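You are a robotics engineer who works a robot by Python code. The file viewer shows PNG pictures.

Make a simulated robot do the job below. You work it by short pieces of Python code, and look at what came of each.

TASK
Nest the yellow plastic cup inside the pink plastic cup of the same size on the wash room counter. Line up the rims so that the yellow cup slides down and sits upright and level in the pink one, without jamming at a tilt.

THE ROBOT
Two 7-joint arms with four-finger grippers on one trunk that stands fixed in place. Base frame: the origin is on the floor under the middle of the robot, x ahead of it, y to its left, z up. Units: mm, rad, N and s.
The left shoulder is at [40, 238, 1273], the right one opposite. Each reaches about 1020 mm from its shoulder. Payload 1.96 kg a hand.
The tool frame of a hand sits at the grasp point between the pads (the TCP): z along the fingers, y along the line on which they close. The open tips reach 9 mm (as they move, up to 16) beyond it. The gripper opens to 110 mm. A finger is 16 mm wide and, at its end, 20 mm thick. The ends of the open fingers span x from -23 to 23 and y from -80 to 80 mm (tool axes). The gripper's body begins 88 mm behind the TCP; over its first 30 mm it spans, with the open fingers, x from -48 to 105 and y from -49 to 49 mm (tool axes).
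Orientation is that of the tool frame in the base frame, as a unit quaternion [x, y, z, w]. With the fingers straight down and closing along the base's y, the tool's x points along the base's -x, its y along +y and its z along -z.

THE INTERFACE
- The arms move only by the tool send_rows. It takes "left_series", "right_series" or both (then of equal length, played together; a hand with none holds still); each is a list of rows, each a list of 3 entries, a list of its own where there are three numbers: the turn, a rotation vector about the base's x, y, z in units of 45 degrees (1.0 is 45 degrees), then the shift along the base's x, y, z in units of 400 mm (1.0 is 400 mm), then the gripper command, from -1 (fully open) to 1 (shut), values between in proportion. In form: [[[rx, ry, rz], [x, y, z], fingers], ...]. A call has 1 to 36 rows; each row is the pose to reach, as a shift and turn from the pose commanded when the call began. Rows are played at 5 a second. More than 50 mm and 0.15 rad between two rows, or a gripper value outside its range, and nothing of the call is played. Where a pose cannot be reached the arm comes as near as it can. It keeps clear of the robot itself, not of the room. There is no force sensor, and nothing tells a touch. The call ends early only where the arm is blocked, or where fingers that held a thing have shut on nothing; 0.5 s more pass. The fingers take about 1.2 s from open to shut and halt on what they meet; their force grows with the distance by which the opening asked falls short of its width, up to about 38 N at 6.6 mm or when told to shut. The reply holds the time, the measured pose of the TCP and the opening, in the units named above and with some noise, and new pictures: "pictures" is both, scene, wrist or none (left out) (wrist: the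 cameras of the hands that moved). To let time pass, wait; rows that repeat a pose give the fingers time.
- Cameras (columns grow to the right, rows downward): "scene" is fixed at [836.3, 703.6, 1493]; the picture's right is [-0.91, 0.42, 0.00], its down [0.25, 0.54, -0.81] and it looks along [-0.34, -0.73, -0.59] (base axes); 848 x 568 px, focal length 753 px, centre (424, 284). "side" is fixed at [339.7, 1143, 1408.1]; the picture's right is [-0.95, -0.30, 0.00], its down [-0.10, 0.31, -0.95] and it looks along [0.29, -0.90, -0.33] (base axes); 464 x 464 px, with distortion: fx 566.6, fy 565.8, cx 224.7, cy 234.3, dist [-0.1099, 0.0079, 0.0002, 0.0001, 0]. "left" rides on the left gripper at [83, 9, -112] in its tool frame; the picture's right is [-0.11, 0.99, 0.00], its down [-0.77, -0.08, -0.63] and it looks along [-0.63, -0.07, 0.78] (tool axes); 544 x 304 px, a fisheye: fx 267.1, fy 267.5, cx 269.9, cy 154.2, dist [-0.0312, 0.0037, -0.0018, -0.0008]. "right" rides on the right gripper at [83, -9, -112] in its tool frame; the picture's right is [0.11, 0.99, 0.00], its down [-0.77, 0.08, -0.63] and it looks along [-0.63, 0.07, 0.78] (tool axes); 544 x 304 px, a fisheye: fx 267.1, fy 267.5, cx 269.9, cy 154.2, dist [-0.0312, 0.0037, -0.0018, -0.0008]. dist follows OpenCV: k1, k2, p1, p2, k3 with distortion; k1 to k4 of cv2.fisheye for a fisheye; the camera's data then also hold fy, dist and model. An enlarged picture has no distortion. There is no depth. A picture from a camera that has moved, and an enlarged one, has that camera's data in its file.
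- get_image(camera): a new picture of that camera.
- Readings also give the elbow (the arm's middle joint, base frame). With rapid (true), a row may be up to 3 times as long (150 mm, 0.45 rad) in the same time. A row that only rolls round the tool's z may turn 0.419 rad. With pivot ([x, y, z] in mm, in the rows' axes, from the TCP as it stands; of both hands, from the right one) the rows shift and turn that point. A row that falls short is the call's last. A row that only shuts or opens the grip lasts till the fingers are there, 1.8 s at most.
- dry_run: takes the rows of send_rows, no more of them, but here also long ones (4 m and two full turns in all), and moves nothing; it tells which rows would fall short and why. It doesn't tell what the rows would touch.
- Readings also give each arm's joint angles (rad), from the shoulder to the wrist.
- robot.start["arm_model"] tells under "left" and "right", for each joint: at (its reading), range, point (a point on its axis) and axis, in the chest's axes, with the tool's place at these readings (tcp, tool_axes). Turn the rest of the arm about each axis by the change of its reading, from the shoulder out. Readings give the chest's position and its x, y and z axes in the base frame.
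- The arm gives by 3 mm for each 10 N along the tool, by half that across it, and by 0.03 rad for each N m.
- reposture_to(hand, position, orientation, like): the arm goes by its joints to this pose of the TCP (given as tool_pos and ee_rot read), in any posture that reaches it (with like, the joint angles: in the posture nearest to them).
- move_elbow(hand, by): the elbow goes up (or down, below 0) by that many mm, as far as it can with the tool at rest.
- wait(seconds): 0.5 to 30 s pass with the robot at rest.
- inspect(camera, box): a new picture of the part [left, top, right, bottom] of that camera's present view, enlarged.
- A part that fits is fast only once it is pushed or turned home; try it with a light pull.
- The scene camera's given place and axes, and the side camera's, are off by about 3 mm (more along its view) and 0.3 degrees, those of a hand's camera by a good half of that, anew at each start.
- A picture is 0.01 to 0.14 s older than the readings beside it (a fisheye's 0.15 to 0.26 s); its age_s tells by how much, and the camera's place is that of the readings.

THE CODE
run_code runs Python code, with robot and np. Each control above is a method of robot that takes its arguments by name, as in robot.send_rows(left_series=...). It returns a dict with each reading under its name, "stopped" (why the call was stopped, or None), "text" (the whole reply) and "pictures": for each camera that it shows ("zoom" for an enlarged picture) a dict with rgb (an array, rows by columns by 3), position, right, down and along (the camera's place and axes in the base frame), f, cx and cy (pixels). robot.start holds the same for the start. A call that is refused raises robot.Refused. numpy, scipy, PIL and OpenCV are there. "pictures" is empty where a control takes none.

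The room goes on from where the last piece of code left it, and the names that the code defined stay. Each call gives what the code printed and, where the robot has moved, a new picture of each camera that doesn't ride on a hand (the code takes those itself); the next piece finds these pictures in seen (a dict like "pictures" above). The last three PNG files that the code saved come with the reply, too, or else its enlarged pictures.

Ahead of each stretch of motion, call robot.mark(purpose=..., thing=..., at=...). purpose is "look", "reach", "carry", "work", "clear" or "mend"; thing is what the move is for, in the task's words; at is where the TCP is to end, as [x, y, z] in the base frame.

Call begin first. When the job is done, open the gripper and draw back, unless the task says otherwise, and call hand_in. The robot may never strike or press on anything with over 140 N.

Request:
begin()

```text
The code runs in /workdir/runs/start0.
time_s: 0.0
left_tool_pos: [522.1, 409.0, 1146.0]
left_ee_rot: [-0.1, 0.995, 0.001, 0.0]
left_grip_width: 110.2
left_joint angles: [1.695, 1.121, -1.461, 1.89, 2.47, -2.199, 1.761]
left_elbow: [260.0, 622.0, 1306.4]
right_tool_pos: [429.5, -123.1, 1166.9]
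right_ee_rot: [-0.098, 0.995, 0.0, 0.0]
right_grip_width: 109.9
right_joint angles: [1.803, 0.616, -1.485, 2.204, -1.948, 1.998, -2.395]
right_elbow: [407.9, -466.3, 1362.7]
chest position: [-0.3, 0.9, 1272.5]
chest axes: [[1.0, 0.0, 0.0], [0.0, 1.0, 0.0], [0.0, 0.0, 1.0]]
at 0 s; pictures: scene, side
```

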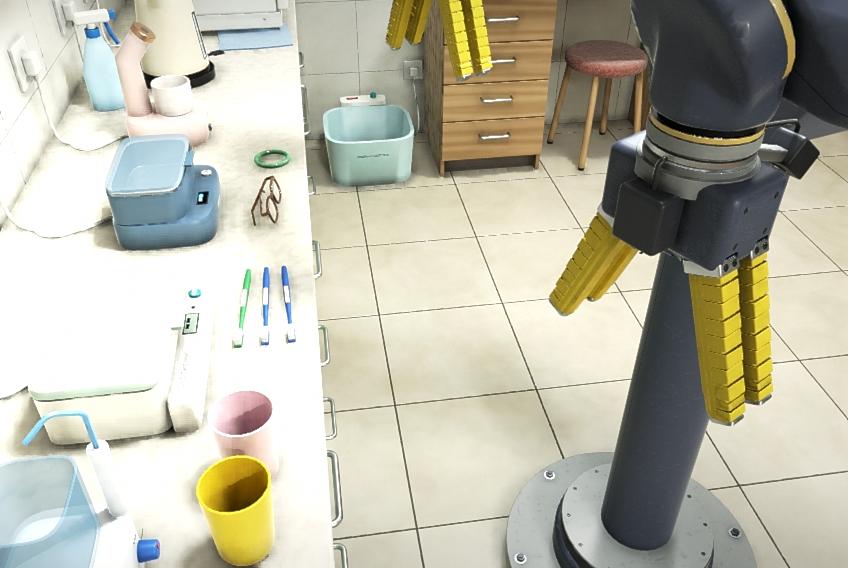

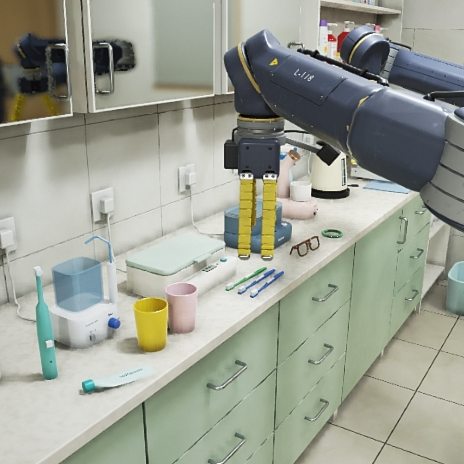

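```python
import json, pprint
from PIL import Image
s=robot.start
print({k:v for k,v in s.items() if k not in('pictures','arm_model')})
pprint.pprint(s['arm_model'])
for k,p in s['pictures'].items():
    print(k,{a:b for a,b in p.items() if a!='rgb'})
z1=robot.inspect(camera='scene',box=[165,380,325,568])
z2=robot.inspect(camera='side',box=[120,270,210,360])
l0=robot.get_image(camera='left')
for z in (z1,z2,l0):
    for k,p in z['pictures'].items():
        print(k,p['rgb'].shape,{a:b for a,b in p.items() if a!='rgb'})
Image.fromarray(z1['pictures']['zoom']['rgb']).save('z1.png')
Image.fromarray(z2['pictures']['zoom']['rgb']).save('z2.png')
Image.fromarray(l0['pictures']['left']['rgb']).save('l0.png')
```

```text
{'stopped': None, 'text': 'time_s: 0.0\nleft_tool_pos: [522.1, 409.0, 1146.0]\nleft_ee_rot: [-0.1, 0.995, 0.001, 0.0]\nleft_grip_width: 110.2\nleft_joint angles: [1.695, 1.121, -1.461, 1.89, 2.47, -2.199, 1.761]\nleft_elbow: [260.0, 622.0, 1306.4]\nright_tool_pos: [429.5, -123.1, 1166.9]\nright_ee_rot: [-0.098, 0.995, 0.0, 0.0]\nright_grip_width: 109.9\nright_joint angles: [1.803, 0.616, -1.485, 2.204, -1.948, 1.998, -2.395]\nright_elbow: [407.9, -466.3, 1362.7]\nchest position: [-0.3, 0.9, 1272.5]\nchest axes: [[1.0, 0.0, 0.0], [0.0, 1.0, 0.0], [0.0, 0.0, 1.0]]', 'time_s': 0.0, 'left_tool_pos': [522.1, 409.0, 1146.0], 'left_ee_rot': [-0.1, 0.995, 0.001, 0.0], 'left_grip_width': 110.2, 'left_joint angles': [1.695, 1.121, -1.461, 1.89, 2.47, -2.199, 1.761], 'left_elbow': [260.0, 622.0, 1306.4], 'right_tool_pos': [429.5, -123.1, 1166.9], 'right_ee_rot': [-0.098, 0.995, 0.0, 0.0], 'right_grip_width': 109.9, 'right_joint angles': [1.803, 0.616, -1.485, 2.204, -1.948, 1.998, -2.395], 'right_elbow': [407.9, -466.3, 1362.7], 'chest position': [-0.3, 0.9, 1272.5], 'chest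 axes': [[1.0, 0.0, 0.0], [0.0, 1.0, 0.0], [0.0, 0.0, 1.0]]}
{'left': {'at': [1.69471,
                 1.12102,
                 -1.46119,
                 1.88967,
                 2.46947,
                 -2.19964,
                 1.76051],
          'axis': [[0.0, -1.0, 0.0],
                   [-0.1237, 0.0, 0.9923],
                   [-0.4314, -0.9005, -0.0538],
                   [0.2208, -0.0476, -0.9742],
                   [-0.6954, 0.6926, -0.1914],
                   [-0.8661, -0.0094, 0.4997],
                   [-0.0005, 0.0002, 1.0]],
          'point': [[40.0, 161.1, 0.0],
                    [40.0, 238.3, 0.0],
                    [97.3, 357.9, 7.1],
                    [259.9, 622.5, 31.1],
                    [358.9, 570.2, 56.1],
                    [521.3, 408.4, 100.8],
                    [521.4, 408.4, 45.8]],
          'range': [[-1.15192, 2.96706],
                    [-0.40143, 2.56563],
                    [-2.56563, 2.56563],
                    [0.03491, 2.51327],
                    [-2.86234, 2.86234],
                    [-2.86234, 2.86234],
                    [-3.00197, 3.00197]],
          'slides': [False, False, False, False, False, False, False],
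          'tcp': [521.5, 408.4, -127.1],
          'tool_axes': [[-0.9799, -0.1994, -0.0005],
                        [-0.1994, 0.9799, -0.0003],
                        [0.0005, -0.0002, -1.0]]},
 'right': {'at': [1.8038,
                  0.61558,
                  -1.48597,
                  2.20365,
                  -1.94726,
                  1.99823,
                  -2.39512],
           'axis': [[0.0, -1.0, 0.0],
                    [0.2308, 0.0, -0.973],
                    [0.7944, -0.5774, 0.1885],
                    [-0.2776, -0.0692, 0.9582],
                    [-0.0343, 0.9975, 0.0621],
                    [-0.7019, 0.5084, -0.4989],
                    [-0.0008, 0.0013, -1.0]],
           'point': [[40.0, -161.1, 0.0],
                     [40.0, -238.3, 0.0],
                     [145.5, -315.0, 25.0],
                     [409.4, -466.9, 90.5],
                     [437.4, -356.7, 106.6],
                     [429.4, -123.8, 121.1],
                     [429.4, -123.7, 66.1]],
           'range': [[-1.15192, 2.96706],
                     [-0.40143, 2.56563],
                     [-2.56563, 2.56563],
                     [0.03491, 2.51327],
                     [-2.86234, 2.86234],
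                     [-2.86234, 2.86234],
                     [-3.00197, 3.00197]],
           'slides': [False, False, False, False, False, False, False],
           'tcp': [429.2, -123.5, -106.8],
           'tool_axes': [[-0.9805, -0.1965, 0.0006],
                         [-0.1965, 0.9805, 0.0015],
                         [-0.0008, 0.0013, -1.0]]}}
scene {'position': array([ 836.3,  703.6, 1493. ]), 'right': array([-0.908,  0.419,  0.   ]), 'down': array([ 0.248 ,  0.5375, -0.8059]), 'along': array([-0.3377, -0.7318, -0.592 ]), 'f': 752.6, 'cx': 424.0, 'cy': 284.0, 'age_s': 0.102}
right {'position': array([ 350.6, -148.8, 1277.4]), 'right': array([-0.2993,  0.9542,  0.0027]), 'down': array([0.7414, 0.2307, 0.6301]), 'along': array([ 0.6006,  0.1905, -0.7765]), 'f': 267.1, 'cx': 269.9, 'cy': 154.2, 'fy': 267.5, 'dist': array([-0.0312,  0.0037, -0.0018, -0.0008]), 'model': 'fisheye', 'age_s': 0.164}
left {'position': array([ 439.6,  400.1, 1256. ]), 'right': array([-0.0943,  0.9956, -0.001 ]), 'down': array([0.7729, 0.0737, 0.6302]), 'along': array([ 0.6275,  0.0587, -0.7764]), 'f': 267.1, 'cx': 269.9, 'cy': 154.2, 'fy': 267.5, 'dist': array([-0.0312,  0.0037, -0.0018, -0.0008]), 'model': 'fisheye', 'age_s': 0.182}
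side {'position': array([ 339.7, 1143. , 1408.1]), 'right': array([-0.9534, -0.3018,  0.    ]), 'down': array([-0.0985,  0.311 , -0.9453]), 'along': array([ 0.2853, -0.9012, -0.3262]), 'f': 566.6, 'cx': 224.7, 'cy': 234.3, 'fy': 565.8, 'dist': array([-1.099e-01,  7.900e-03,  2.000e-04,  1.000e-04,  0.000e+00]), 'model': 'radial', 'age_s': 0.123}
zoom (568, 848, 3) {'position': array([ 836.3,  703.6, 1493. ]), 'right': array([-0.908,  0.419,  0.   ]), 'down': array([ 0.248 ,  0.5375, -0.8059]), 'along': array([-0.3377, -0.7318, -0.592 ]), 'f': 2273.7, 'cx': 964.8, 'cy': -290.0, 'age_s': 0.102}
zoom (464, 464, 3) {'position': array([ 339.7, 1143. , 1408.1]), 'right': array([-0.9534, -0.3018,  0.    ]), 'down': array([-0.0985,  0.311 , -0.9453]), 'along': array([ 0.2853, -0.9012, -0.3262]), 'f': 2879.9, 'cx': 537.9, 'cy': -181.7, 'age_s': 0.123}
left (304, 544, 3) {'position': array([ 439.6,  400.1, 1256. ]), 'right': array([-0.0943,  0.9956, -0.001 ]), 'down': array([0.7729, 0.0737, 0.6302]), 'along': array([ 0.6275,  0.0587, -0.7764]), 'f': 267.1, 'cx': 269.9, 'cy': 154.2, 'fy': 267.5, 'dist': array([-0.0312,  0.0037, -0.0018, -0.0008]), 'model': 'fisheye', 'age_s': 0.182}
at 0 s; pictures: z1.png, z2.png, l0.png
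```

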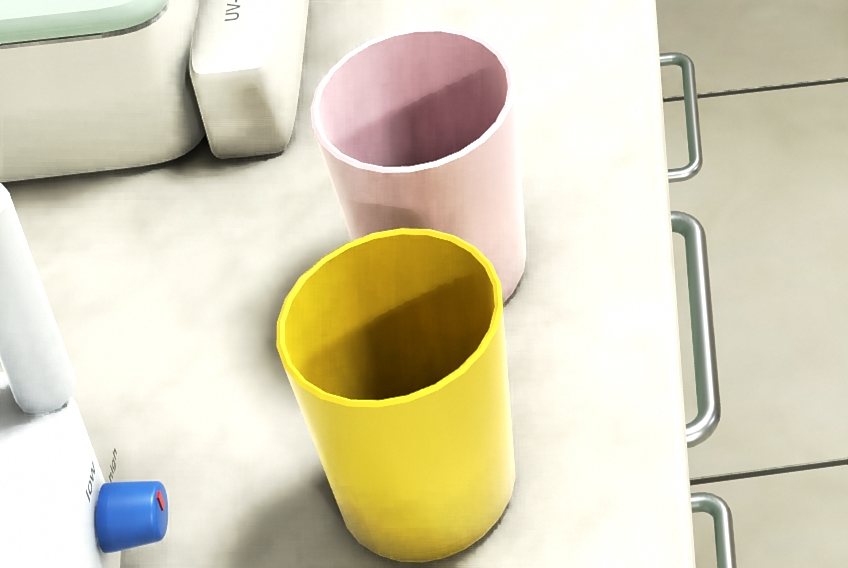

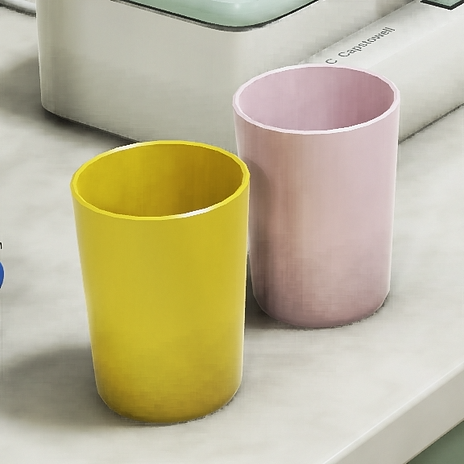

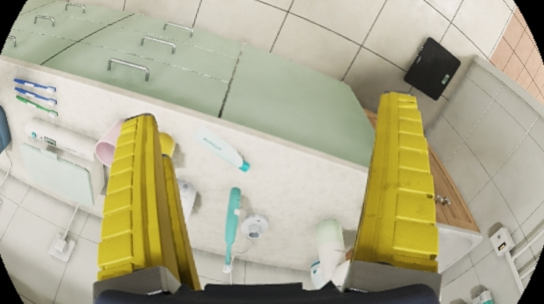

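```python
import cv2
from scipy.spatial.transform import Rotation as R
from scipy.optimize import least_squares
def proj(p,X):
    X=np.atleast_2d(X).astype(float)-p['position']
    x=X@p['right'];y=X@p['down'];z=X@p['along']
    fy=p.get('fy',p['f'])
    m=p.get('model')
    if m=='fisheye':
        r=np.hypot(x,y);th=np.arctan2(r,z);k=p['dist']
        td=th*(1+k[0]*th**2+k[1]*th**4+k[2]*th**6+k[3]*th**8)
        a=td*x/np.maximum(r,1e-9);b=td*y/np.maximum(r,1e-9)
    else:
        a=x/z;b=y/z
        if m=='radial':
            k1,k2,p1,p2,k3=p['dist'];r2=a*a+b*b;c=1+k1*r2+k2*r2**2+k3*r2**3
            a,b=a*c+2*p1*a*b+p2*(r2+2*a*a),b*c+p1*(r2+2*b*b)+2*p2*a*b
    return np.c_[p['f']*a+p['cx'],fy*b+p['cy']]
def ray(p,u,v):
    fy=p.get('fy',p['f']);a=(u-p['cx'])/p['f'];b=(v-p['cy'])/fy
    m=p.get('model')
    if m=='fisheye':
        td=np.hypot(a,b);th=td;k=p['dist']
        for _ in range(20): th=td/(1+k[0]*th**2+k[1]*th**4+k[2]*th**6+k[3]*th**8)
        d=np.array([np.sin(th)*a/max(td,1e-9),np.sin(th)*b/max(td,1e-9),np.cos(th)])
    elif m=='radial':
        q=cv2.undistortPoints(np.array([[[a,b]]],float),np.eye(3),np.array(p['dist']))[0,0];d=np.array([q[0],q[1],1])
    else: d=np.array([a,b,1])
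    w=d[0]*p['right']+d[1]*p['down']+d[2]*p['along']
    return w/np.linalg.norm(w)
def tri(obs):
    A=np.zeros((3,3));b=np.zeros(3)
    for p,u,v in obs:
        d=ray(p,u,v);M=np.eye(3)-np.outer(d,d);A+=M;b+=M@p['position']
    X=np.linalg.solve(A,b)
    return X,[np.linalg.norm(np.cross(X-p['position'],ray(p,u,v))) for p,u,v in obs]
def onz(p,u,v,z):
    d=ray(p,u,v);return p['position']+d*(z-p['position'][2])/d[2]
Z1=z1['pictures']['zoom'];Z2=z2['pictures']['zoom']
print(tri([(Z1,390,317),(Z2,160,180)]))
print(tri([(Z1,411,100),(Z2,316,99)]))
def zoom(cam,box,name):
    p=robot.inspect(camera=cam,box=box)['pictures']['zoom'];Image.fromarray(p['rgb']).save(name);return p
ZY=zoom('scene',[165,448,305,568],'a.png')
ZP=zoom('scene',[175,385,315,480],'b.png')
ZL=zoom('left',[80,100,200,190],'c.png')
```

```text
(array([804.58372256, 183.19055171, 888.52029915]), [np.float64(0.47329610809361966), np.float64(0.4732961080935669)])
(array([774.66926989,  87.71148182, 886.98337131]), [np.float64(0.3366986507619034), np.float64(0.336698650761925)])
at 0 s; pictures: a.png, b.png, c.png
```

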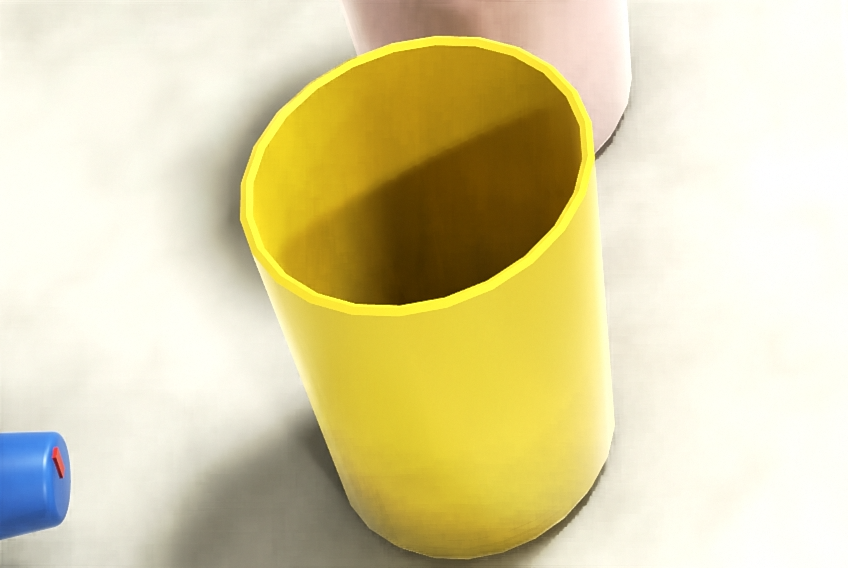

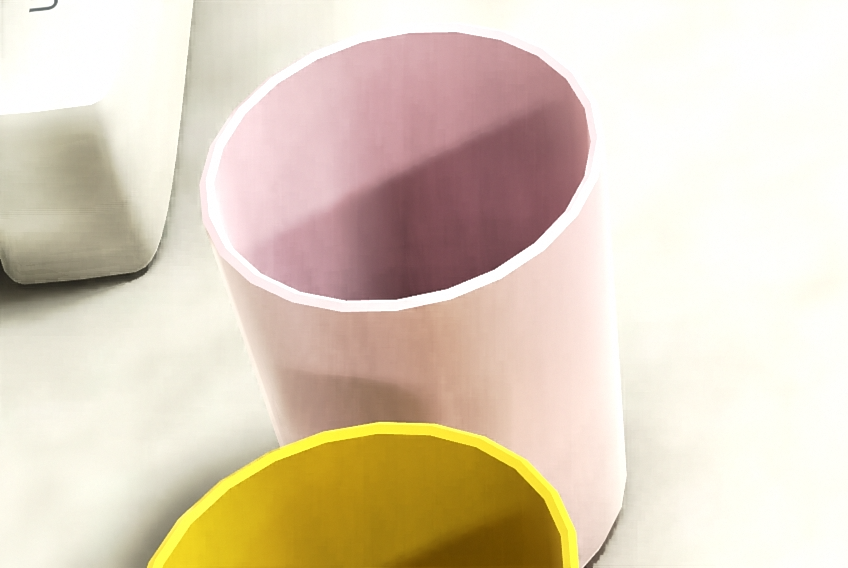

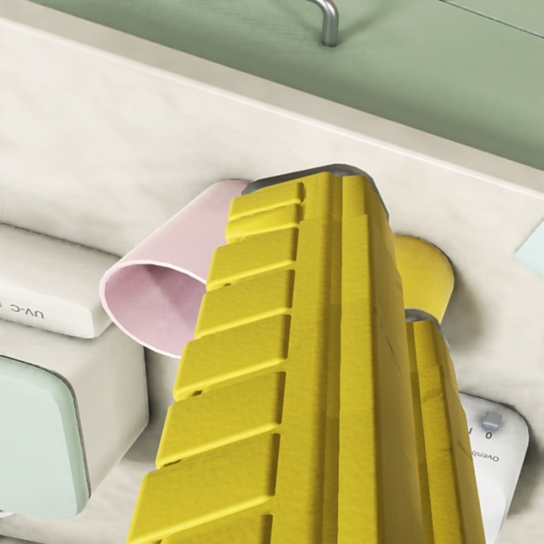

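```python
SY=zoom('side',[110,283,190,363],'a.png')
SP=zoom('side',[142,268,222,348],'b.png')
def circ(c,r,n=360,ax=None):
    t=np.linspace(0,2*np.pi,n,endpoint=False);P=np.c_[r*np.cos(t),r*np.sin(t),0*t]
    if ax is not None: P=R.from_rotvec(ax).apply(P)
    return P+np.array(c)
def cdist(p,c,r,pts,ax=None):
    q=proj(p,circ(c,r,720,ax)).astype(np.float32)
    sc=np.linalg.norm(np.array(c)-p['position'])/p['f']
    return np.array([cv2.pointPolygonTest(q.reshape(-1,1,2),(float(u),float(v)),True) for u,v in pts])*sc
yr=[(ZY,[(241,215),(247,164),(275,112),(335,66),(385,43),(436,36),(485,38),(540,58),(575,88),(593,125),(594,170),(578,213),(545,252),(500,284),(450,307),(400,316),(350,314),(305,301),(268,276),(250,250)]),
    (Z2,[(70,185),(80,165),(110,149),(160,140),(200,143),(235,155),(250,175),(240,196),(205,212),(160,220),(115,217),(82,205)])]
pr=[(ZP,[(201,200),(210,150),(240,102),(300,55),(400,26),(460,25),(545,48),(585,88),(601,135),(590,190),(545,250),(500,278),(450,300),(395,311),(340,311),(290,301),(245,278),(215,245)]),
    (Z2,[(232,102),(245,82),(280,68),(320,63),(360,68),(390,81),(400,97),(388,117),(350,131),(310,135),(270,131),(242,118)])]
def fit(obs,x0):
    f=lambda x:np.concatenate([cdist(p,x[:3],x[3],pts) for p,pts in obs])
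    r=least_squares(f,x0,diff_step=1e-4,x_scale=1);return r.x,np.std(r.fun)
print(fit(yr,[805,183,888,38]));print(fit(pr,[775,88,887,38]))
yb=[(ZY,[(355,513),(385,540),(420,555),(460,559),(505,552),(545,534),(580,503),(603,468)]),(Z2,[(99,396),(115,412),(140,421),(170,423),(200,417),(225,404),(240,385)])]
pb=[(ZP,[(622,505),(608,537),(585,563)]),(Z2,[(256,303),(272,319),(300,327),(330,328),(360,320),(380,307),(389,292)])]
print(fit(yb,[805,183,780,31]));print(fit(pb,[775,88,780,31]))
```

```text
(array([804.49395566, 182.99523235, 889.03773361,  36.65498977]), np.float64(0.29221292778414726))
(array([774.01891215,  87.93432791, 887.71702294,  36.45121761]), np.float64(0.2828489722515625))
(array([804.83533842, 182.77350248, 794.33356864,  29.81510153]), np.float64(0.3495217036461407))
(array([774.23961807,  87.63673912, 792.36000968,  29.55526225]), np.float64(0.3635723678666441))
at 0 s; pictures: a.png, b.png
```

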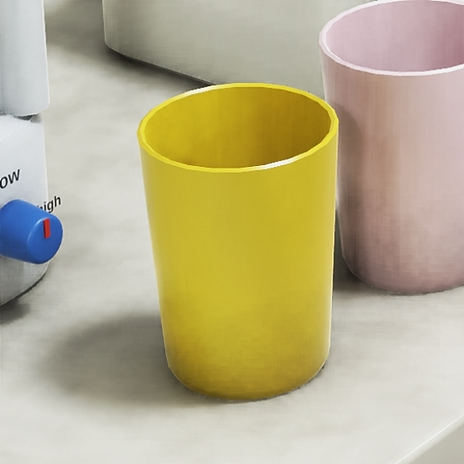

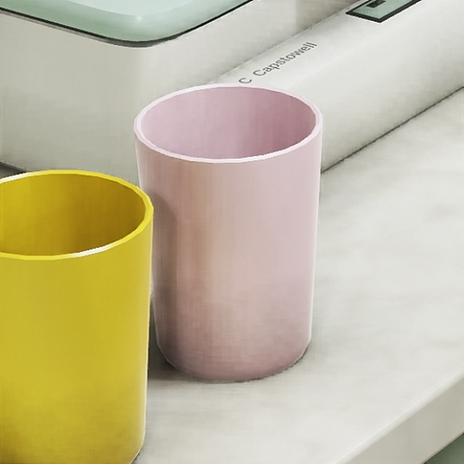

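```python
SC=s['pictures']['scene'];SD=s['pictures']['side'];L0=l0['pictures']['left']
print('knob',tri([(SC,150,550),(SD,115,323)]))
print('flosser handle top',tri([(SC,97,446),(SD,111,262)]))
print('nozzle tip',tri([(SC,25,443),(SD,85,243)]))
print('brush base',tri([(L0,235,191),(SD,49,375)]))
print('brush top',tri([(L0,227,271),(SD,38,268)]))
print('steril button',tri([(SC,195,293),(SD,223,259)]))
print('steril lid corner',tri([(SC,150,390),(SD,167,274)]))
F1=zoom('scene',[530,180,800,440],'a.png')
F2=zoom('side',[205,150,325,270],'b.png')
F3=zoom('scene',[370,0,510,94],'c.png')
def Rtool(yaw,tilt=0):
    return R.from_euler('z',yaw,degrees=True)*R.from_euler('y',-tilt,degrees=True)*R.from_quat([0,1,0,0])
def row(p0,R0,p,Rt,g):
    return [list(map(float,(Rt*R0.inv()).as_rotvec()/(np.pi/4))),list(map(float,(np.array(p)-p0)/400)),float(g)]
p0=np.array(s['left_tool_pos']);R0=R.from_quat(s['left_ee_rot'])
for yaw in (30,45,70):
  for tilt in (0,):
    Rt=Rtool(yaw,tilt)
    rows=[row(p0,R0,p,Rt,-1) for p in ([780,200,1000],[804.5,183,930],[804.5,183,880],[804.5,183,870],[804.5,183,995],[774,88,995],[774,88,905])]
    print(yaw,tilt,robot.dry_run(left_series=rows)['text'])
```

```text
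knob (array([896.76010085, 175.14241746, 827.11451142]), [np.float64(1.163893230598751), np.float64(1.163893230598839)])
flosser handle top (array([913.31412351, 142.79054246, 955.80998745]), [np.float64(0.602041860824746), np.float64(0.6020418608246726)])
nozzle tip (array([963.00772792, 159.64769406, 999.90248265]), [np.float64(0.2758176139891434), np.float64(0.27581761398932736)])
brush base (array([944.15694456, 357.70167786, 795.25720063]), [np.float64(2.7904584419556127), np.float64(2.7904584419557983)])
brush top (array([ 937.31762159,  360.46935227, 1022.94562902]), [np.float64(1.6255245802940044), np.float64(1.6255245802940461)])
steril button (array([ 773.58754874, -212.73376047,  846.40984811]), [np.float64(0.17359800990555396), np.float64(0.17359800990565466)])
steril lid corner (array([858.46461166, -20.50641793, 865.98066553]), [np.float64(4.44583307171362), np.float64(4.445833071713886)])
30 0 every row is in reach
45 0 every row is in reach
70 0 every row is in reach
at 0 s; pictures: scene, side, a.png, b.png, c.png
```

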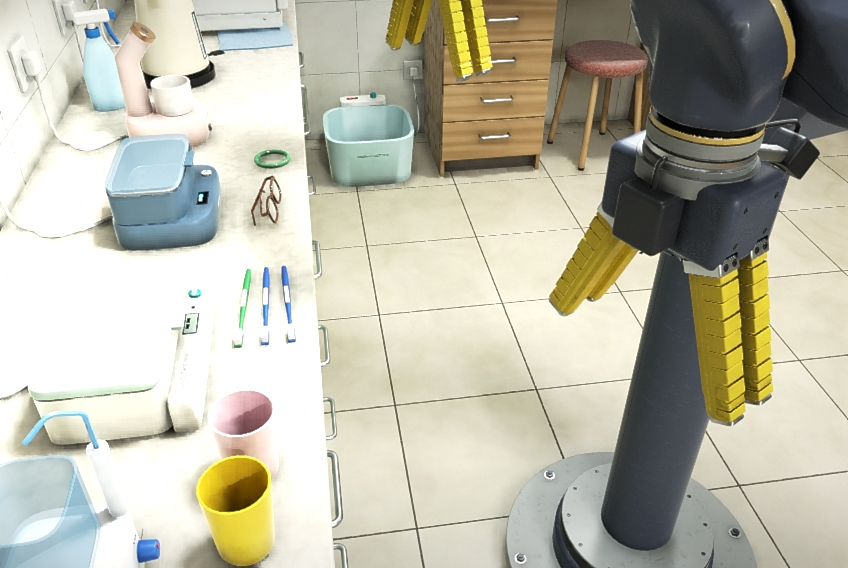

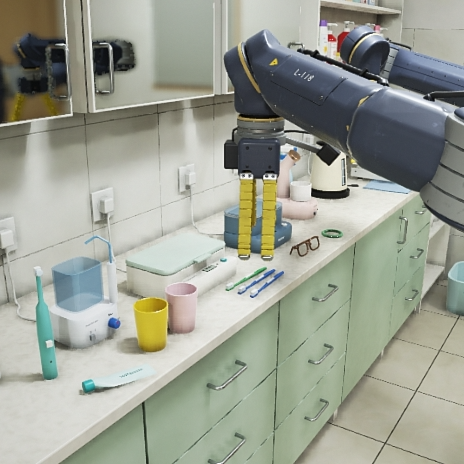

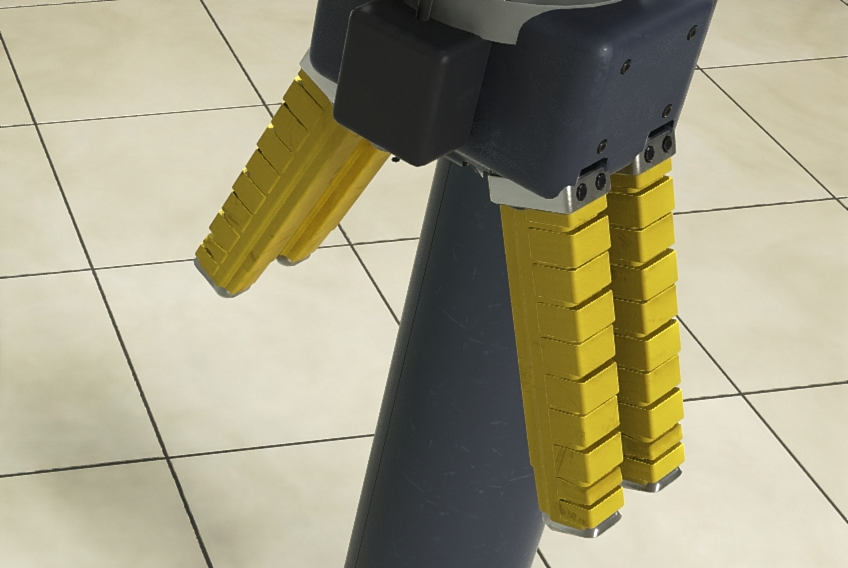

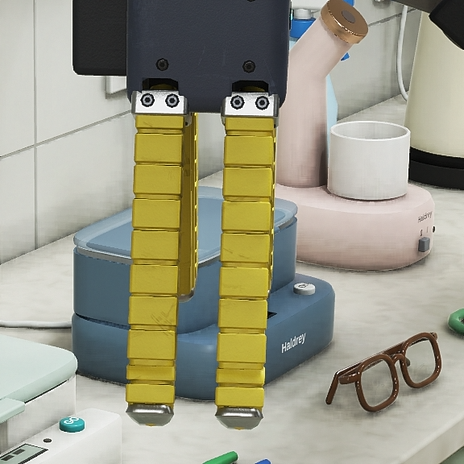

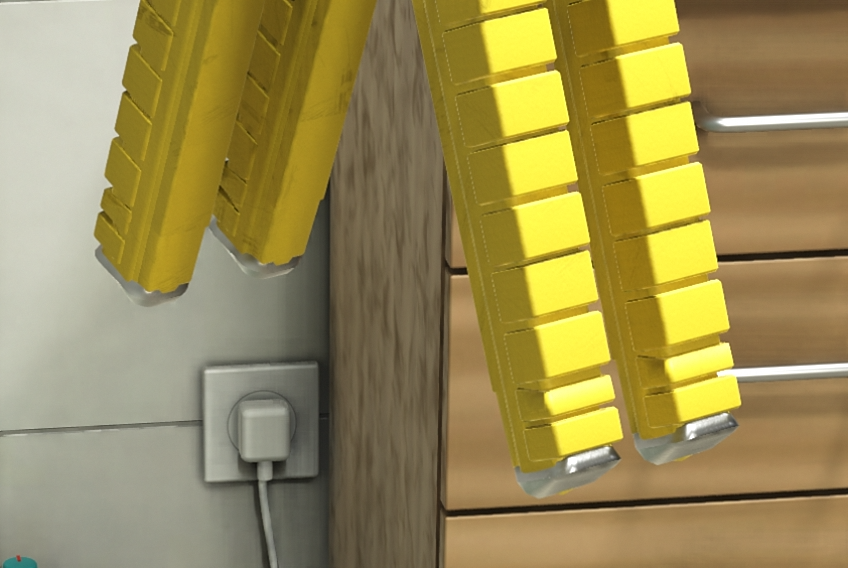

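```python
def ontool(p,u,v,xt,P,Rr):
    d=Rr.inv().apply(ray(p,u,v));o=Rr.inv().apply(p['position']-P)
    return o+d*(xt-o[0])/d[0]
for uv in [(501,207),(532,463),(543,515),(585,530),(577,215),(490,178),(226,295),(246,285),(196,257),(301,70),(350,135)]:
    print(uv,ontool(F1,*uv,-23,p0,R0).round(1))
yi=[(ZY,[(253,215),(258,166),(284,117),(342,73),(388,52),(436,45),(482,47),(533,65),(566,93),(581,128),(582,168),(567,209),(537,246),(495,275),(447,297),(400,305),(352,303),(310,291),(278,269),(261,244)]),
    (Z2,[(76,185),(85,167),(113,152),(160,143.5),(198,146.5),(231,158),(244,175),(235,194),(203,208.5),(160,216),(117,213),(86,202)])]
print(fit(yi,[805,183,888,35]))
def joints_fk(q,hand='left'):
    m=s['arm_model'][hand];T=np.eye(4)
    for a,pt,q0,qq in zip(m['axis'],m['point'],m['at'],q):
        Rm=R.from_rotvec(np.array(a)/np.linalg.norm(a)*(qq-q0)).as_matrix();M=np.eye(4);M[:3,:3]=Rm;M[:3,3]=np.array(pt)-Rm@np.array(pt);T=T@M
    return T
m=s['arm_model']['left']
for q4 in (0.035,0.2,0.4,0.6,0.8,1.0):
    q=np.array(m['at']);q[3]=q4
    w=(joints_fk(q)@np.r_[m['point'][5],1])[:3]
    print(q4,np.linalg.norm(w-np.array(m['point'][1])))
print(np.linalg.norm(np.array([804.5,183,884+228-1272.5])-np.array(m['point'][1])))
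```

```text
(501, 207) [-23.   25.4 -85.5]
(532, 463) [-23.   54.8 -11.9]
(543, 515) [-23.   62.6   2.9]
(585, 530) [-23.   75.5  -1.9]
(577, 215) [-23.   47.1 -95.4]
(490, 178) [-23.   20.1 -92.2]
(226, 295) [-23.  -66.5   4.2]
(246, 285) [-23.  -58.5  -5.2]
(196, 257) [-23.  -82.1  -2.6]
(301, 70) [-23.  -49.6 -92.9]
(350, 135) [-23.  -27.9 -81.1]
(array([804.51527853, 182.97019527, 889.02476331,  34.09899721]), np.float64(0.33647766689774405))
0.035 786.9883011254105
0.2 788.6903753788154
0.4 783.675508314543
0.6 770.9567423080251
0.8 750.667558919837
1.0 723.021817495527
783.1210570531225
at 0 s; pictures: none, as the robot has not moved
```

```python
cmdP=np.array([521.7,408.6,1146.0]);cmdR=R.from_matrix(np.array(m['tool_axes']).T);cmdW=110.
print(cmdR.as_quat())
G=lambda w:float(np.clip(1-2*w/110,-1,1))
def ease(n): 
    t=np.arange(1,n+1)/n;return t*t*(3-2*t)
def bez(C,n=400):
    C=np.array(C,float);t=np.linspace(0,1,n)[:,None]
    from math import comb
    k=len(C)-1
    return sum(comb(k,i)*t**i*(1-t)**(k-i)*C[i] for i in range(k+1))
def resample(P,u):
    d=np.r_[0,np.cumsum(np.linalg.norm(np.diff(P,axis=0),axis=1))]
    if d[-1]<1e-9: return np.repeat(P[:1],len(u),0)
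    return np.c_[[np.interp(u*d[-1],d,P[:,i]) for i in range(3)]].T
def plan(path,Rt,w,n):
    u=ease(n);P=resample(path,u);rv=(Rt*cmdR.inv()).as_rotvec()
    return [(P[i],R.from_rotvec(rv*u[i])*cmdR,cmdW+(w-cmdW)*u[i]) for i in range(n)]
def play(poses,pictures='wrist',dry=False):
    global cmdP,cmdR,cmdW
    rows=[row(cmdP,cmdR,p,r,G(w)) for p,r,w in poses]
    if dry: return robot.dry_run(left_series=rows)['text']
    o=robot.send_rows(left_series=rows,pictures=pictures)
    cmdP,cmdR,cmdW=np.array(poses[-1][0],float),poses[-1][1],poses[-1][2]
    print('stopped',o['stopped']);print('\n'.join(l for l in o['text'].split('\n') if not l.startswith(('right','chest'))))
    print('cmd',cmdP,'rot err deg',np.degrees((R.from_quat(o['left_ee_rot'])*cmdR.inv()).as_rotvec()).round(2))
    return o
RG=Rtool(40)
ps=plan(bez([cmdP,[680,283,1100],[804.5,183,1040],[804.5,183,945]]),RG,98,16)
t=play(ps,dry=True);print(t)
if 'every row' in t:
    robot.mark(purpose='reach',thing='yellow plastic cup',at=[804.5,183,884])
    o1=play(ps)
    L1=robot.get_image(camera='left')['pictures']['left']
    Image.fromarray(L1['rgb']).resize((1088,608),Image.LANCZOS).save('a.png')
```

```text
[-1.00206139e-01  9.94966658e-01 -1.24371930e-04  2.51249036e-04]
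every row is in reach
stopped None
time_s: 3.6
left_tool_pos: [804.1, 181.3, 944.4]
left_ee_rot: [-0.341, 0.94, 0.002, -0.002]
left_grip_width: 97.5
left_joint angles: [1.412, 0.171, -1.456, 0.562, 1.974, -1.798, 1.648]
left_elbow: [478.0, 281.9, 1206.8]
left joints allow a turn about the tool's z of: [4.712, -1.396]
cmd [804.5 183.  945. ] rot err deg [ 0.14  0.29 -0.12]
at 4 s; pictures: scene, side, a.png
```

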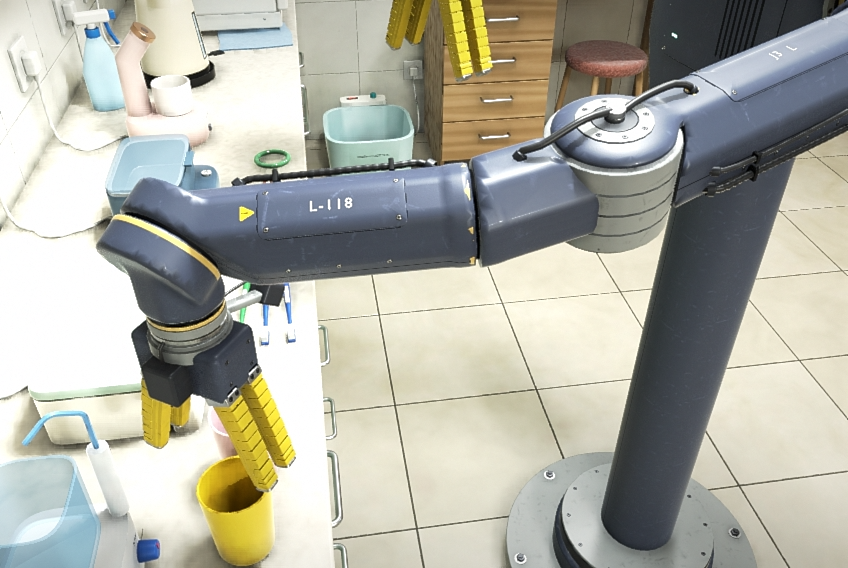

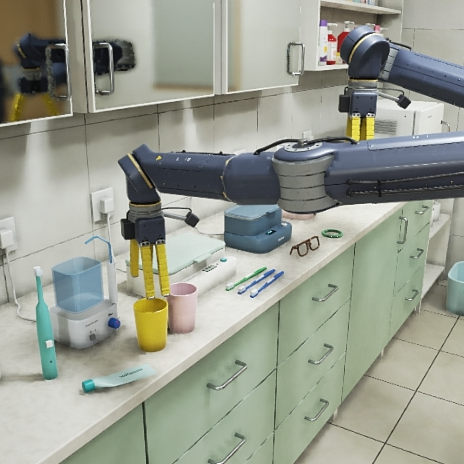

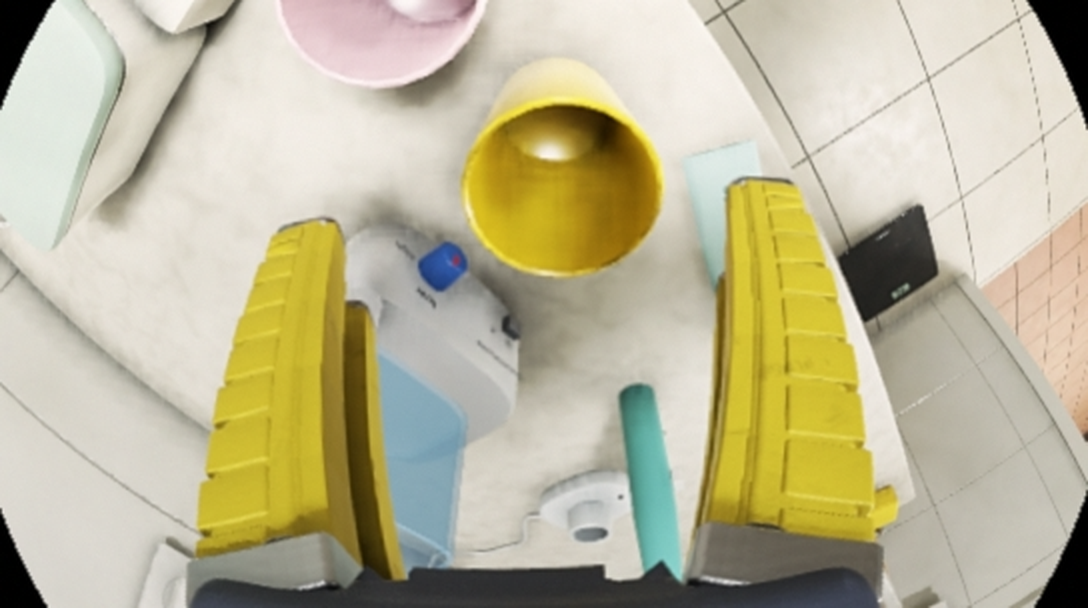

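```python
def overlay(p,circs,name,sc=1,pts=()):
    im=cv2.resize(p['rgb'],None,fx=sc,fy=sc,interpolation=cv2.INTER_CUBIC).copy()
    for c in circs:
        for u,v in proj(p,circ(c[0],c[1],60,c[2] if len(c)>2 else None)):
            cv2.circle(im,(int(round(u*sc)),int(round(v*sc))),1,(255,0,0),-1)
    for X in pts:
        u,v=proj(p,X)[0];cv2.circle(im,(int(round(u*sc)),int(round(v*sc))),2,(0,0,255),-1)
    Image.fromarray(im).save(name)
Yc=np.array([804.5,183,889]);Pc=np.array([774.1,87.9,887.7])
LY=zoom('left',[215,20,345,150],'a.png')
LP=zoom('left',[130,0,250,67],'b.png')
print({a:b for a,b in LY.items() if a!='rgb'});print({a:b for a,b in L1.items() if a!='rgb'})
cs=[(Yc,36.6),(Pc,36.6),(Yc-[0,0,95],29.8)]
overlay(LY,cs,'a.png');overlay(LP,cs,'b.png')
S2=zoom('side',[100,230,230,360],'c.png')
P1=np.array(o1['left_tool_pos']);R1=R.from_quat(o1['left_ee_rot'])
overlay(S2,cs,'c.png',2,[P1+R1.apply([x,y,0]) for x in(-23,-7,7,23) for y in (74,)])
```

```text
{'position': array([ 736.2,  136.1, 1054.8]), 'right': array([-0.5566,  0.8308,  0.0047]), 'down': array([0.649 , 0.4313, 0.6269]), 'along': array([ 0.5188,  0.3519, -0.7792]), 'f': 976.9, 'cx': 227.9, 'cy': 559.2, 'age_s': 0.209}
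{'position': array([ 736.2,  136.1, 1054.8]), 'right': array([-0.5566,  0.8308,  0.0047]), 'down': array([0.649 , 0.4313, 0.6269]), 'along': array([ 0.5188,  0.3519, -0.7792]), 'f': 267.1, 'cx': 269.9, 'cy': 154.2, 'fy': 267.5, 'dist': array([-0.0312,  0.0037, -0.0018, -0.0008]), 'model': 'fisheye', 'age_s': 0.209}
at 4 s; pictures: a.png, b.png, c.png
```

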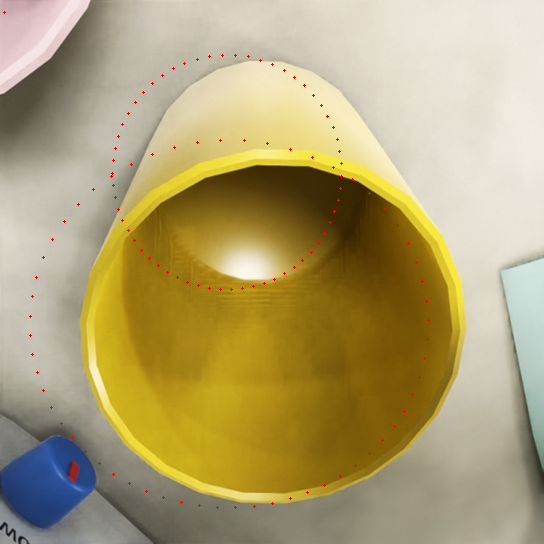

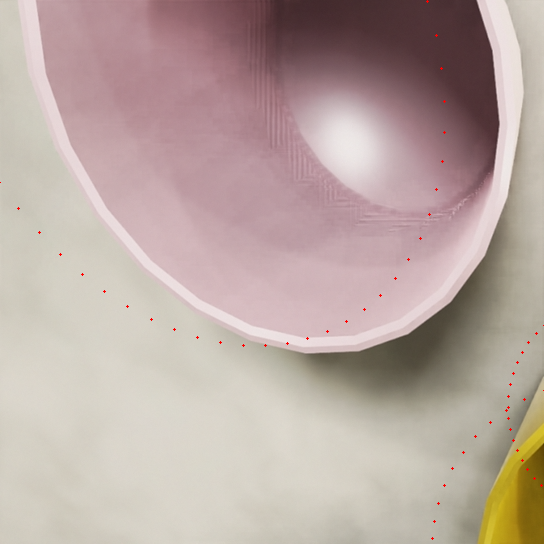

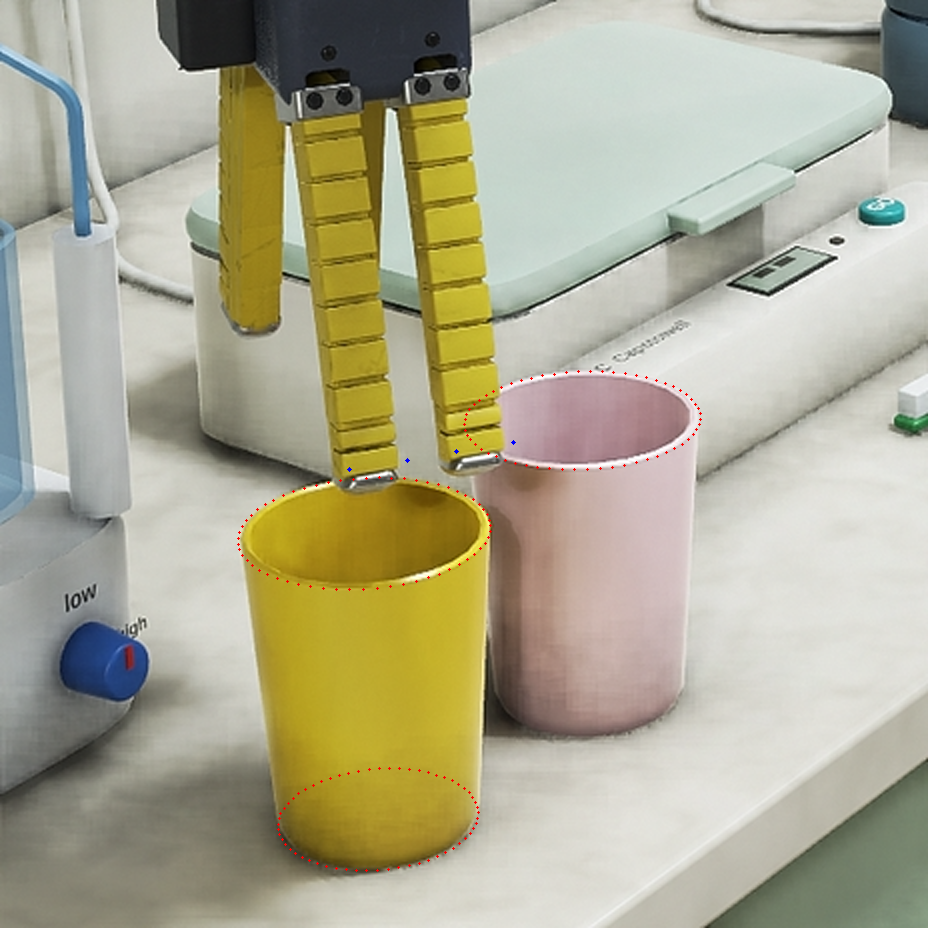

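```python
yl=[(LY,[(80,322),(91,268),(121,215),(160,181),(205,160),(256,150),(308,151),(361,165),(408,193),(445,235),(463,283),(465,332),(455,385),(428,430),(385,470),(330,495),(270,504),(212,497),(160,474),(116,434),(88,380)])]
print(fit(yl,[800,190,885,36.6]))
def fit_r(obs,x0,r):
    f=lambda x:np.concatenate([cdist(p,x[:3],r,pts) for p,pts in obs])
    q=least_squares(f,x0,diff_step=1e-4,x_scale=1);return q.x,np.std(q.fun)
print(fit_r(yl,[800,190,885],36.6))
pl=[(LP,[(21,5),(30,80),(55,150),(95,215),(143,269),(195,311),(250,340),(305,353),(360,351),(410,334),(452,301),(486,255),(508,198),(520,135),(522,75),(509,10)])]
print(fit_r(pl,[770,95,885],36.6))
FA=zoom('left',[120,95,200,175],'a.png');FB=zoom('left',[340,75,420,155],'b.png')
Image.fromarray(np.hstack([FA['rgb'],FB['rgb']])).save('a.png')
FC=zoom('scene',[110,330,330,500],'b.png')
FD=zoom('side',[110,225,190,305],'c.png')
Image.fromarray(FD['rgb']).resize((928,928),Image.LANCZOS).save('c.png')
```

```text
(array([7.36240581e+02, 1.36134129e+02, 1.05469479e+03, 2.26643500e-02]), np.float64(0.0001503020011651726))
(array([801.74041355, 191.18283611, 884.94210439]), np.float64(0.24182625787103867))
(array([769.3757699 ,  98.32932402, 885.71401642]), np.float64(0.3431156363656149))
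at 4 s; pictures: a.png, b.png, c.png
```

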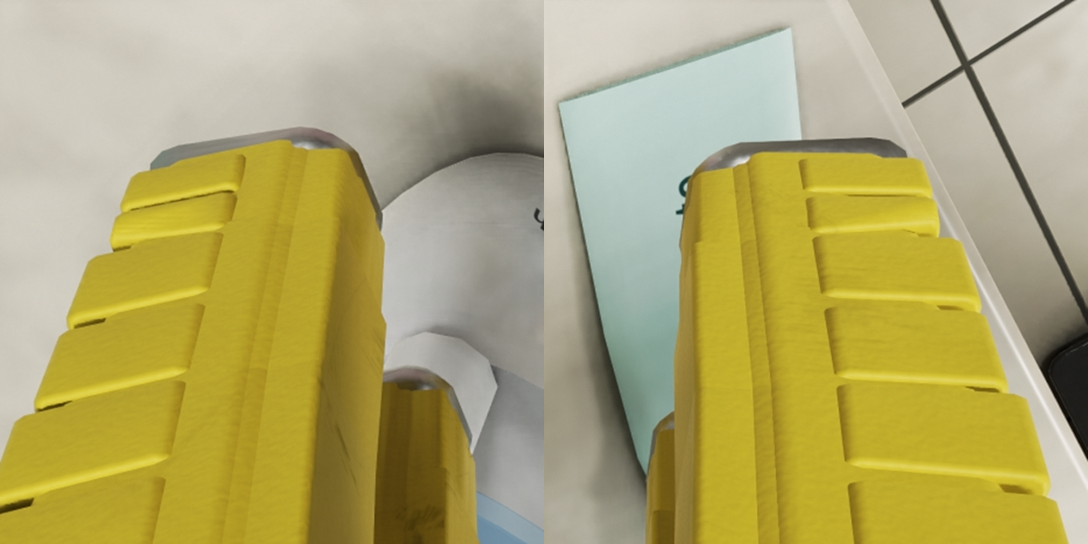

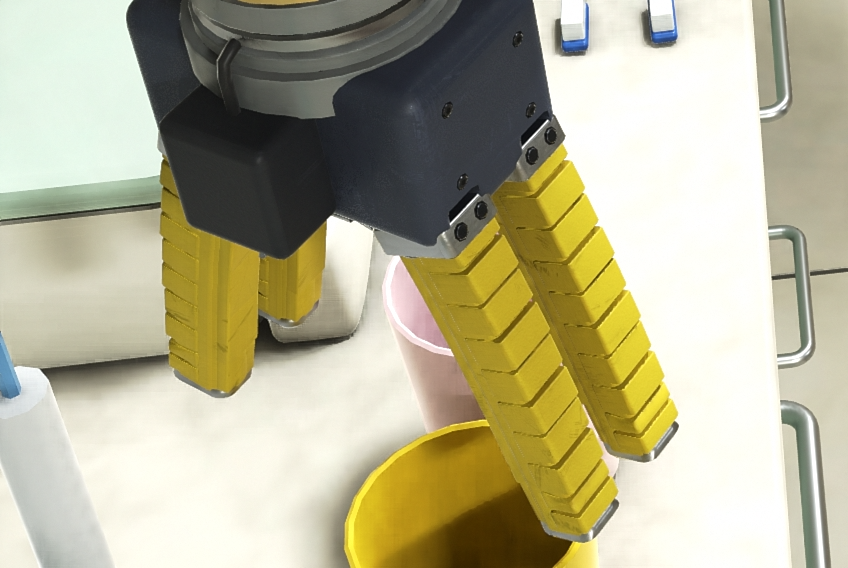

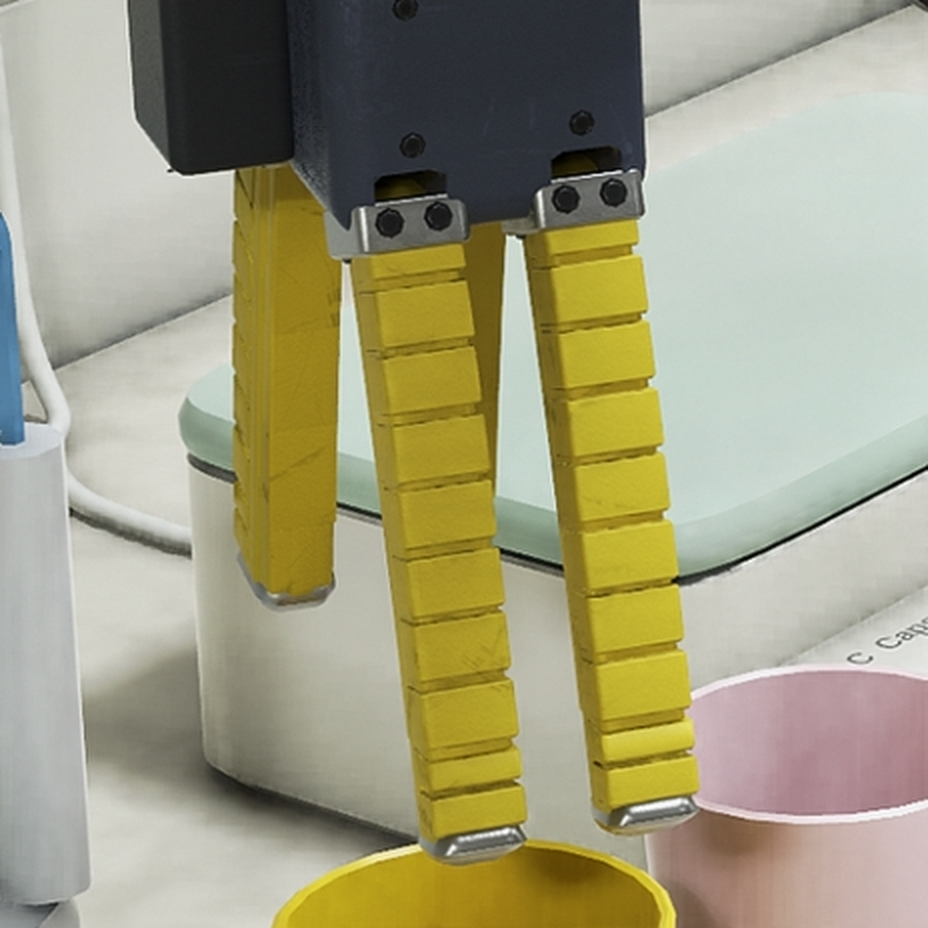

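```python
def adj(p,e):
    q=dict(p);Rr=R.from_rotvec(e[3:]);q['position']=p['position']+e[:3]
    for k in('right','down','along'): q[k]=Rr.apply(p[k])
    return q
def cres(p,c,r,pts,ax=None):
    # distance (mm, across the view) of each ray to the circle
    C=circ(c,r,1440,ax);q=proj(p,C);out=[]
    sc=np.linalg.norm(np.array(c)-p['position'])/p['f']
    for uv in pts:
        i=np.argmin(((q-uv)**2).sum(1));t=q[(i+1)%len(q)]-q[i-1];t/=np.linalg.norm(t)
        d=np.array(uv)-q[i];out.append((t[0]*d[1]-t[1]*d[0])*sc)
    return np.array(out)
cam={id(x):'sc' for x in(Z1,ZY,ZP,F1,FC)};cam.update({id(x):'sd' for x in(Z2,F2,FD)});cam.update({id(x):'l' for x in(LY,LP,FA,FB)})
P0=np.array([521.7,408.6,1146.0])
ylb=[(LY,[(175,95),(200,73),(230,62),(262,60),(295,66),(325,80),(350,102)])]
fa=[(245,154),(223,231),(205,303),(186,381),(166,477)];fb=[(255,159),(268,236),(280,308),(292,384),(304,482)]
for a,b in zip(fa,fb): print(ontool(FA,*a,23,P1,R1).round(1),ontool(FB,*b,23,P1,R1).round(1))
def unpack(x):
    return dict(sc=x[0:6],sd=x[6:12],l=x[12:18]),x[18:20],x[20:22],x[22],x[23],x[24],x[25],x[26:30],x[30:40].reshape(5,2)
def res(x):
    E,y,pk,zt,zb,rt,rb,sw,ff=unpack(x);A=lambda p:adj(p,E[cam[id(p)]]);r=[]
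    for k,(sp,sr) in dict(sc=(3,.3),sd=(3,.3),l=(1.7,.2)).items(): r+=[E[k][:3]/sp,E[k][3:]/np.radians(sr)]
    for obs,c,rad,sg in((yr+yl,[*y,zt],rt,.5),(pr+pl,[*pk,zt],rt,.5),(yb+ylb,[*y,zb],rb,.8),(pb,[*pk,zb],rb,.8)):
        for p,pts in obs: r.append(cres(A(p),c,rad,pts)/sg)
    def pt(p,X,uv,sg):
        r.append((proj(A(p),X)[0]-uv)*np.linalg.norm(X-p['position'])/p['f']/sg)
    a,ys,za,zc=sw
    for p,P,Rr,l,sg in((F1,P0,R0,[(602,147),(667,111),(626,67),(692,33)],1.2),(F2,P0,R0,[(163,66),(249,67)],1.2),(FC,P1,R1,[(462,182),(531,110),(447,110),(518,39)],.4),(FD,P1,R1,[(206,72.5),(291,61),(202.5,3)],.4)):
        for X,uv in zip([(-a,ys,za),(a,ys,za),(-a,ys,zc),(a,ys,zc)],l): pt(p,P+Rr.apply(X),uv,sg)
    for (fy_,fz),ua,ub in zip(ff,fa,fb):
        pt(FA,P1+R1.apply([23,-fy_,fz]),ua,.4);pt(FB,P1+R1.apply([23,fy_,fz]),ub,.4)
    return np.concatenate(r)
x0=np.r_[np.zeros(18),803,187,772,93,887,793,36.6,29.8,15,42,-105,-130,np.array([[60,3],[57,-8],[54,-18],[51,-28],[48,-38]]).ravel()]
xs=np.ones(40);xs[[3,4,5,9,10,11,15,16,17]]=.002
def jac(x):
    r0=res(x);return np.array([(res(x+np.eye(40)[i]*xs[i]*.02)-r0)/(xs[i]*.02) for i in range(40)]).T
sol=least_squares(res,x0,jac=jac,x_scale=xs,max_nfev=15)
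np.set_printoptions(suppress=True,precision=3)
E,y_,pk_,zt,zb,rt,rb,sw,ff=unpack(sol.x)
for k in E: print(k,E[k][:3],np.degrees(E[k][3:]))
print(y_,pk_,zt,zb,rt,rb,sw,ff,np.std(sol.fun))
print(np.sqrt(np.diag(np.linalg.inv(sol.jac.T@sol.jac)))[18:26])
```

```text
[ 23.  -59.7   5.2] [23.  59.1  4.6]
[ 23.  -56.4  -8.4] [23.  55.4 -9. ]
[ 23.  -53.5 -19.3] [ 23.   52.5 -19.8]
[ 23.  -50.8 -29.4] [ 23.   49.8 -29.7]
[ 23.  -47.7 -40. ] [ 23.   46.6 -40.4]
sc [ 1.252 -4.357 -5.191] [ 0.311  0.092 -0.701]
sd [ 0.586 -0.388 -0.323] [ 0.078  0.152 -0.056]
l [-1.345 -0.678  1.84 ] [ 0.056 -0.059  0.174]
[799.155 189.898] [767.939  98.46 ] 890.0245326459949 796.1266098298862 35.98319518963799 29.436072636685772 [  14.47    46.162 -106.182 -130.123] [[ 60.706   5.546]
 [ 57.115  -8.384]
 [ 54.161 -19.447]
 [ 51.408 -29.636]
 [ 48.216 -40.549]] 0.5456797098012848
[0.465 0.294 0.488 0.402 1.476 1.58  0.083 0.261]
at 4 s; pictures: none, as the robot has not moved
```

```python
Yc=np.r_[y_,zt];Pc=np.r_[pk_,zt]
tg=np.array([799.5,190.5,884.5])
robot.mark(purpose='reach',thing='yellow plastic cup',at=tg.tolist())
ps=plan(bez([cmdP,[799.5,190.5,930],[799.5,190.5,915],tg]),RG,98,7)
ps+=[(tg,RG,67.),(tg,RG,67.)]
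t=play(ps,dry=True);print(t)
if 'every row' in t:
    o2=play(ps)
    L2=robot.get_image(camera='left')['pictures']['left']
    cs=[(Yc,rt),(Pc,rt),(np.r_[y_,zb],rb)]
    overlay(adj(L2,E['l']),cs,'a.png',2)
    A=zoom('scene',[130,400,330,568],'b.png');overlay(adj(A,E['sc']),cs,'b.png')
    B=zoom('side',[110,265,205,360],'c.png');overlay(adj(B,E['sd']),cs,'c.png',2)
```

```text
every row is in reach
stopped None
time_s: 6.5
left_tool_pos: [800.1, 189.2, 886.1]
left_ee_rot: [-0.341, 0.94, 0.001, -0.001]
left_grip_width: 67.5
left_joint angles: [1.335, 0.154, -1.447, 0.501, 1.895, -1.693, 1.56]
left_elbow: [469.9, 273.1, 1173.8]
left joints allow a turn about the tool's z of: [4.538, -1.396]
cmd [799.5 190.5 884.5] rot err deg [ 0.07  0.15 -0.12]
at 7 s; pictures: scene, side, a.png, b.png, c.png
```

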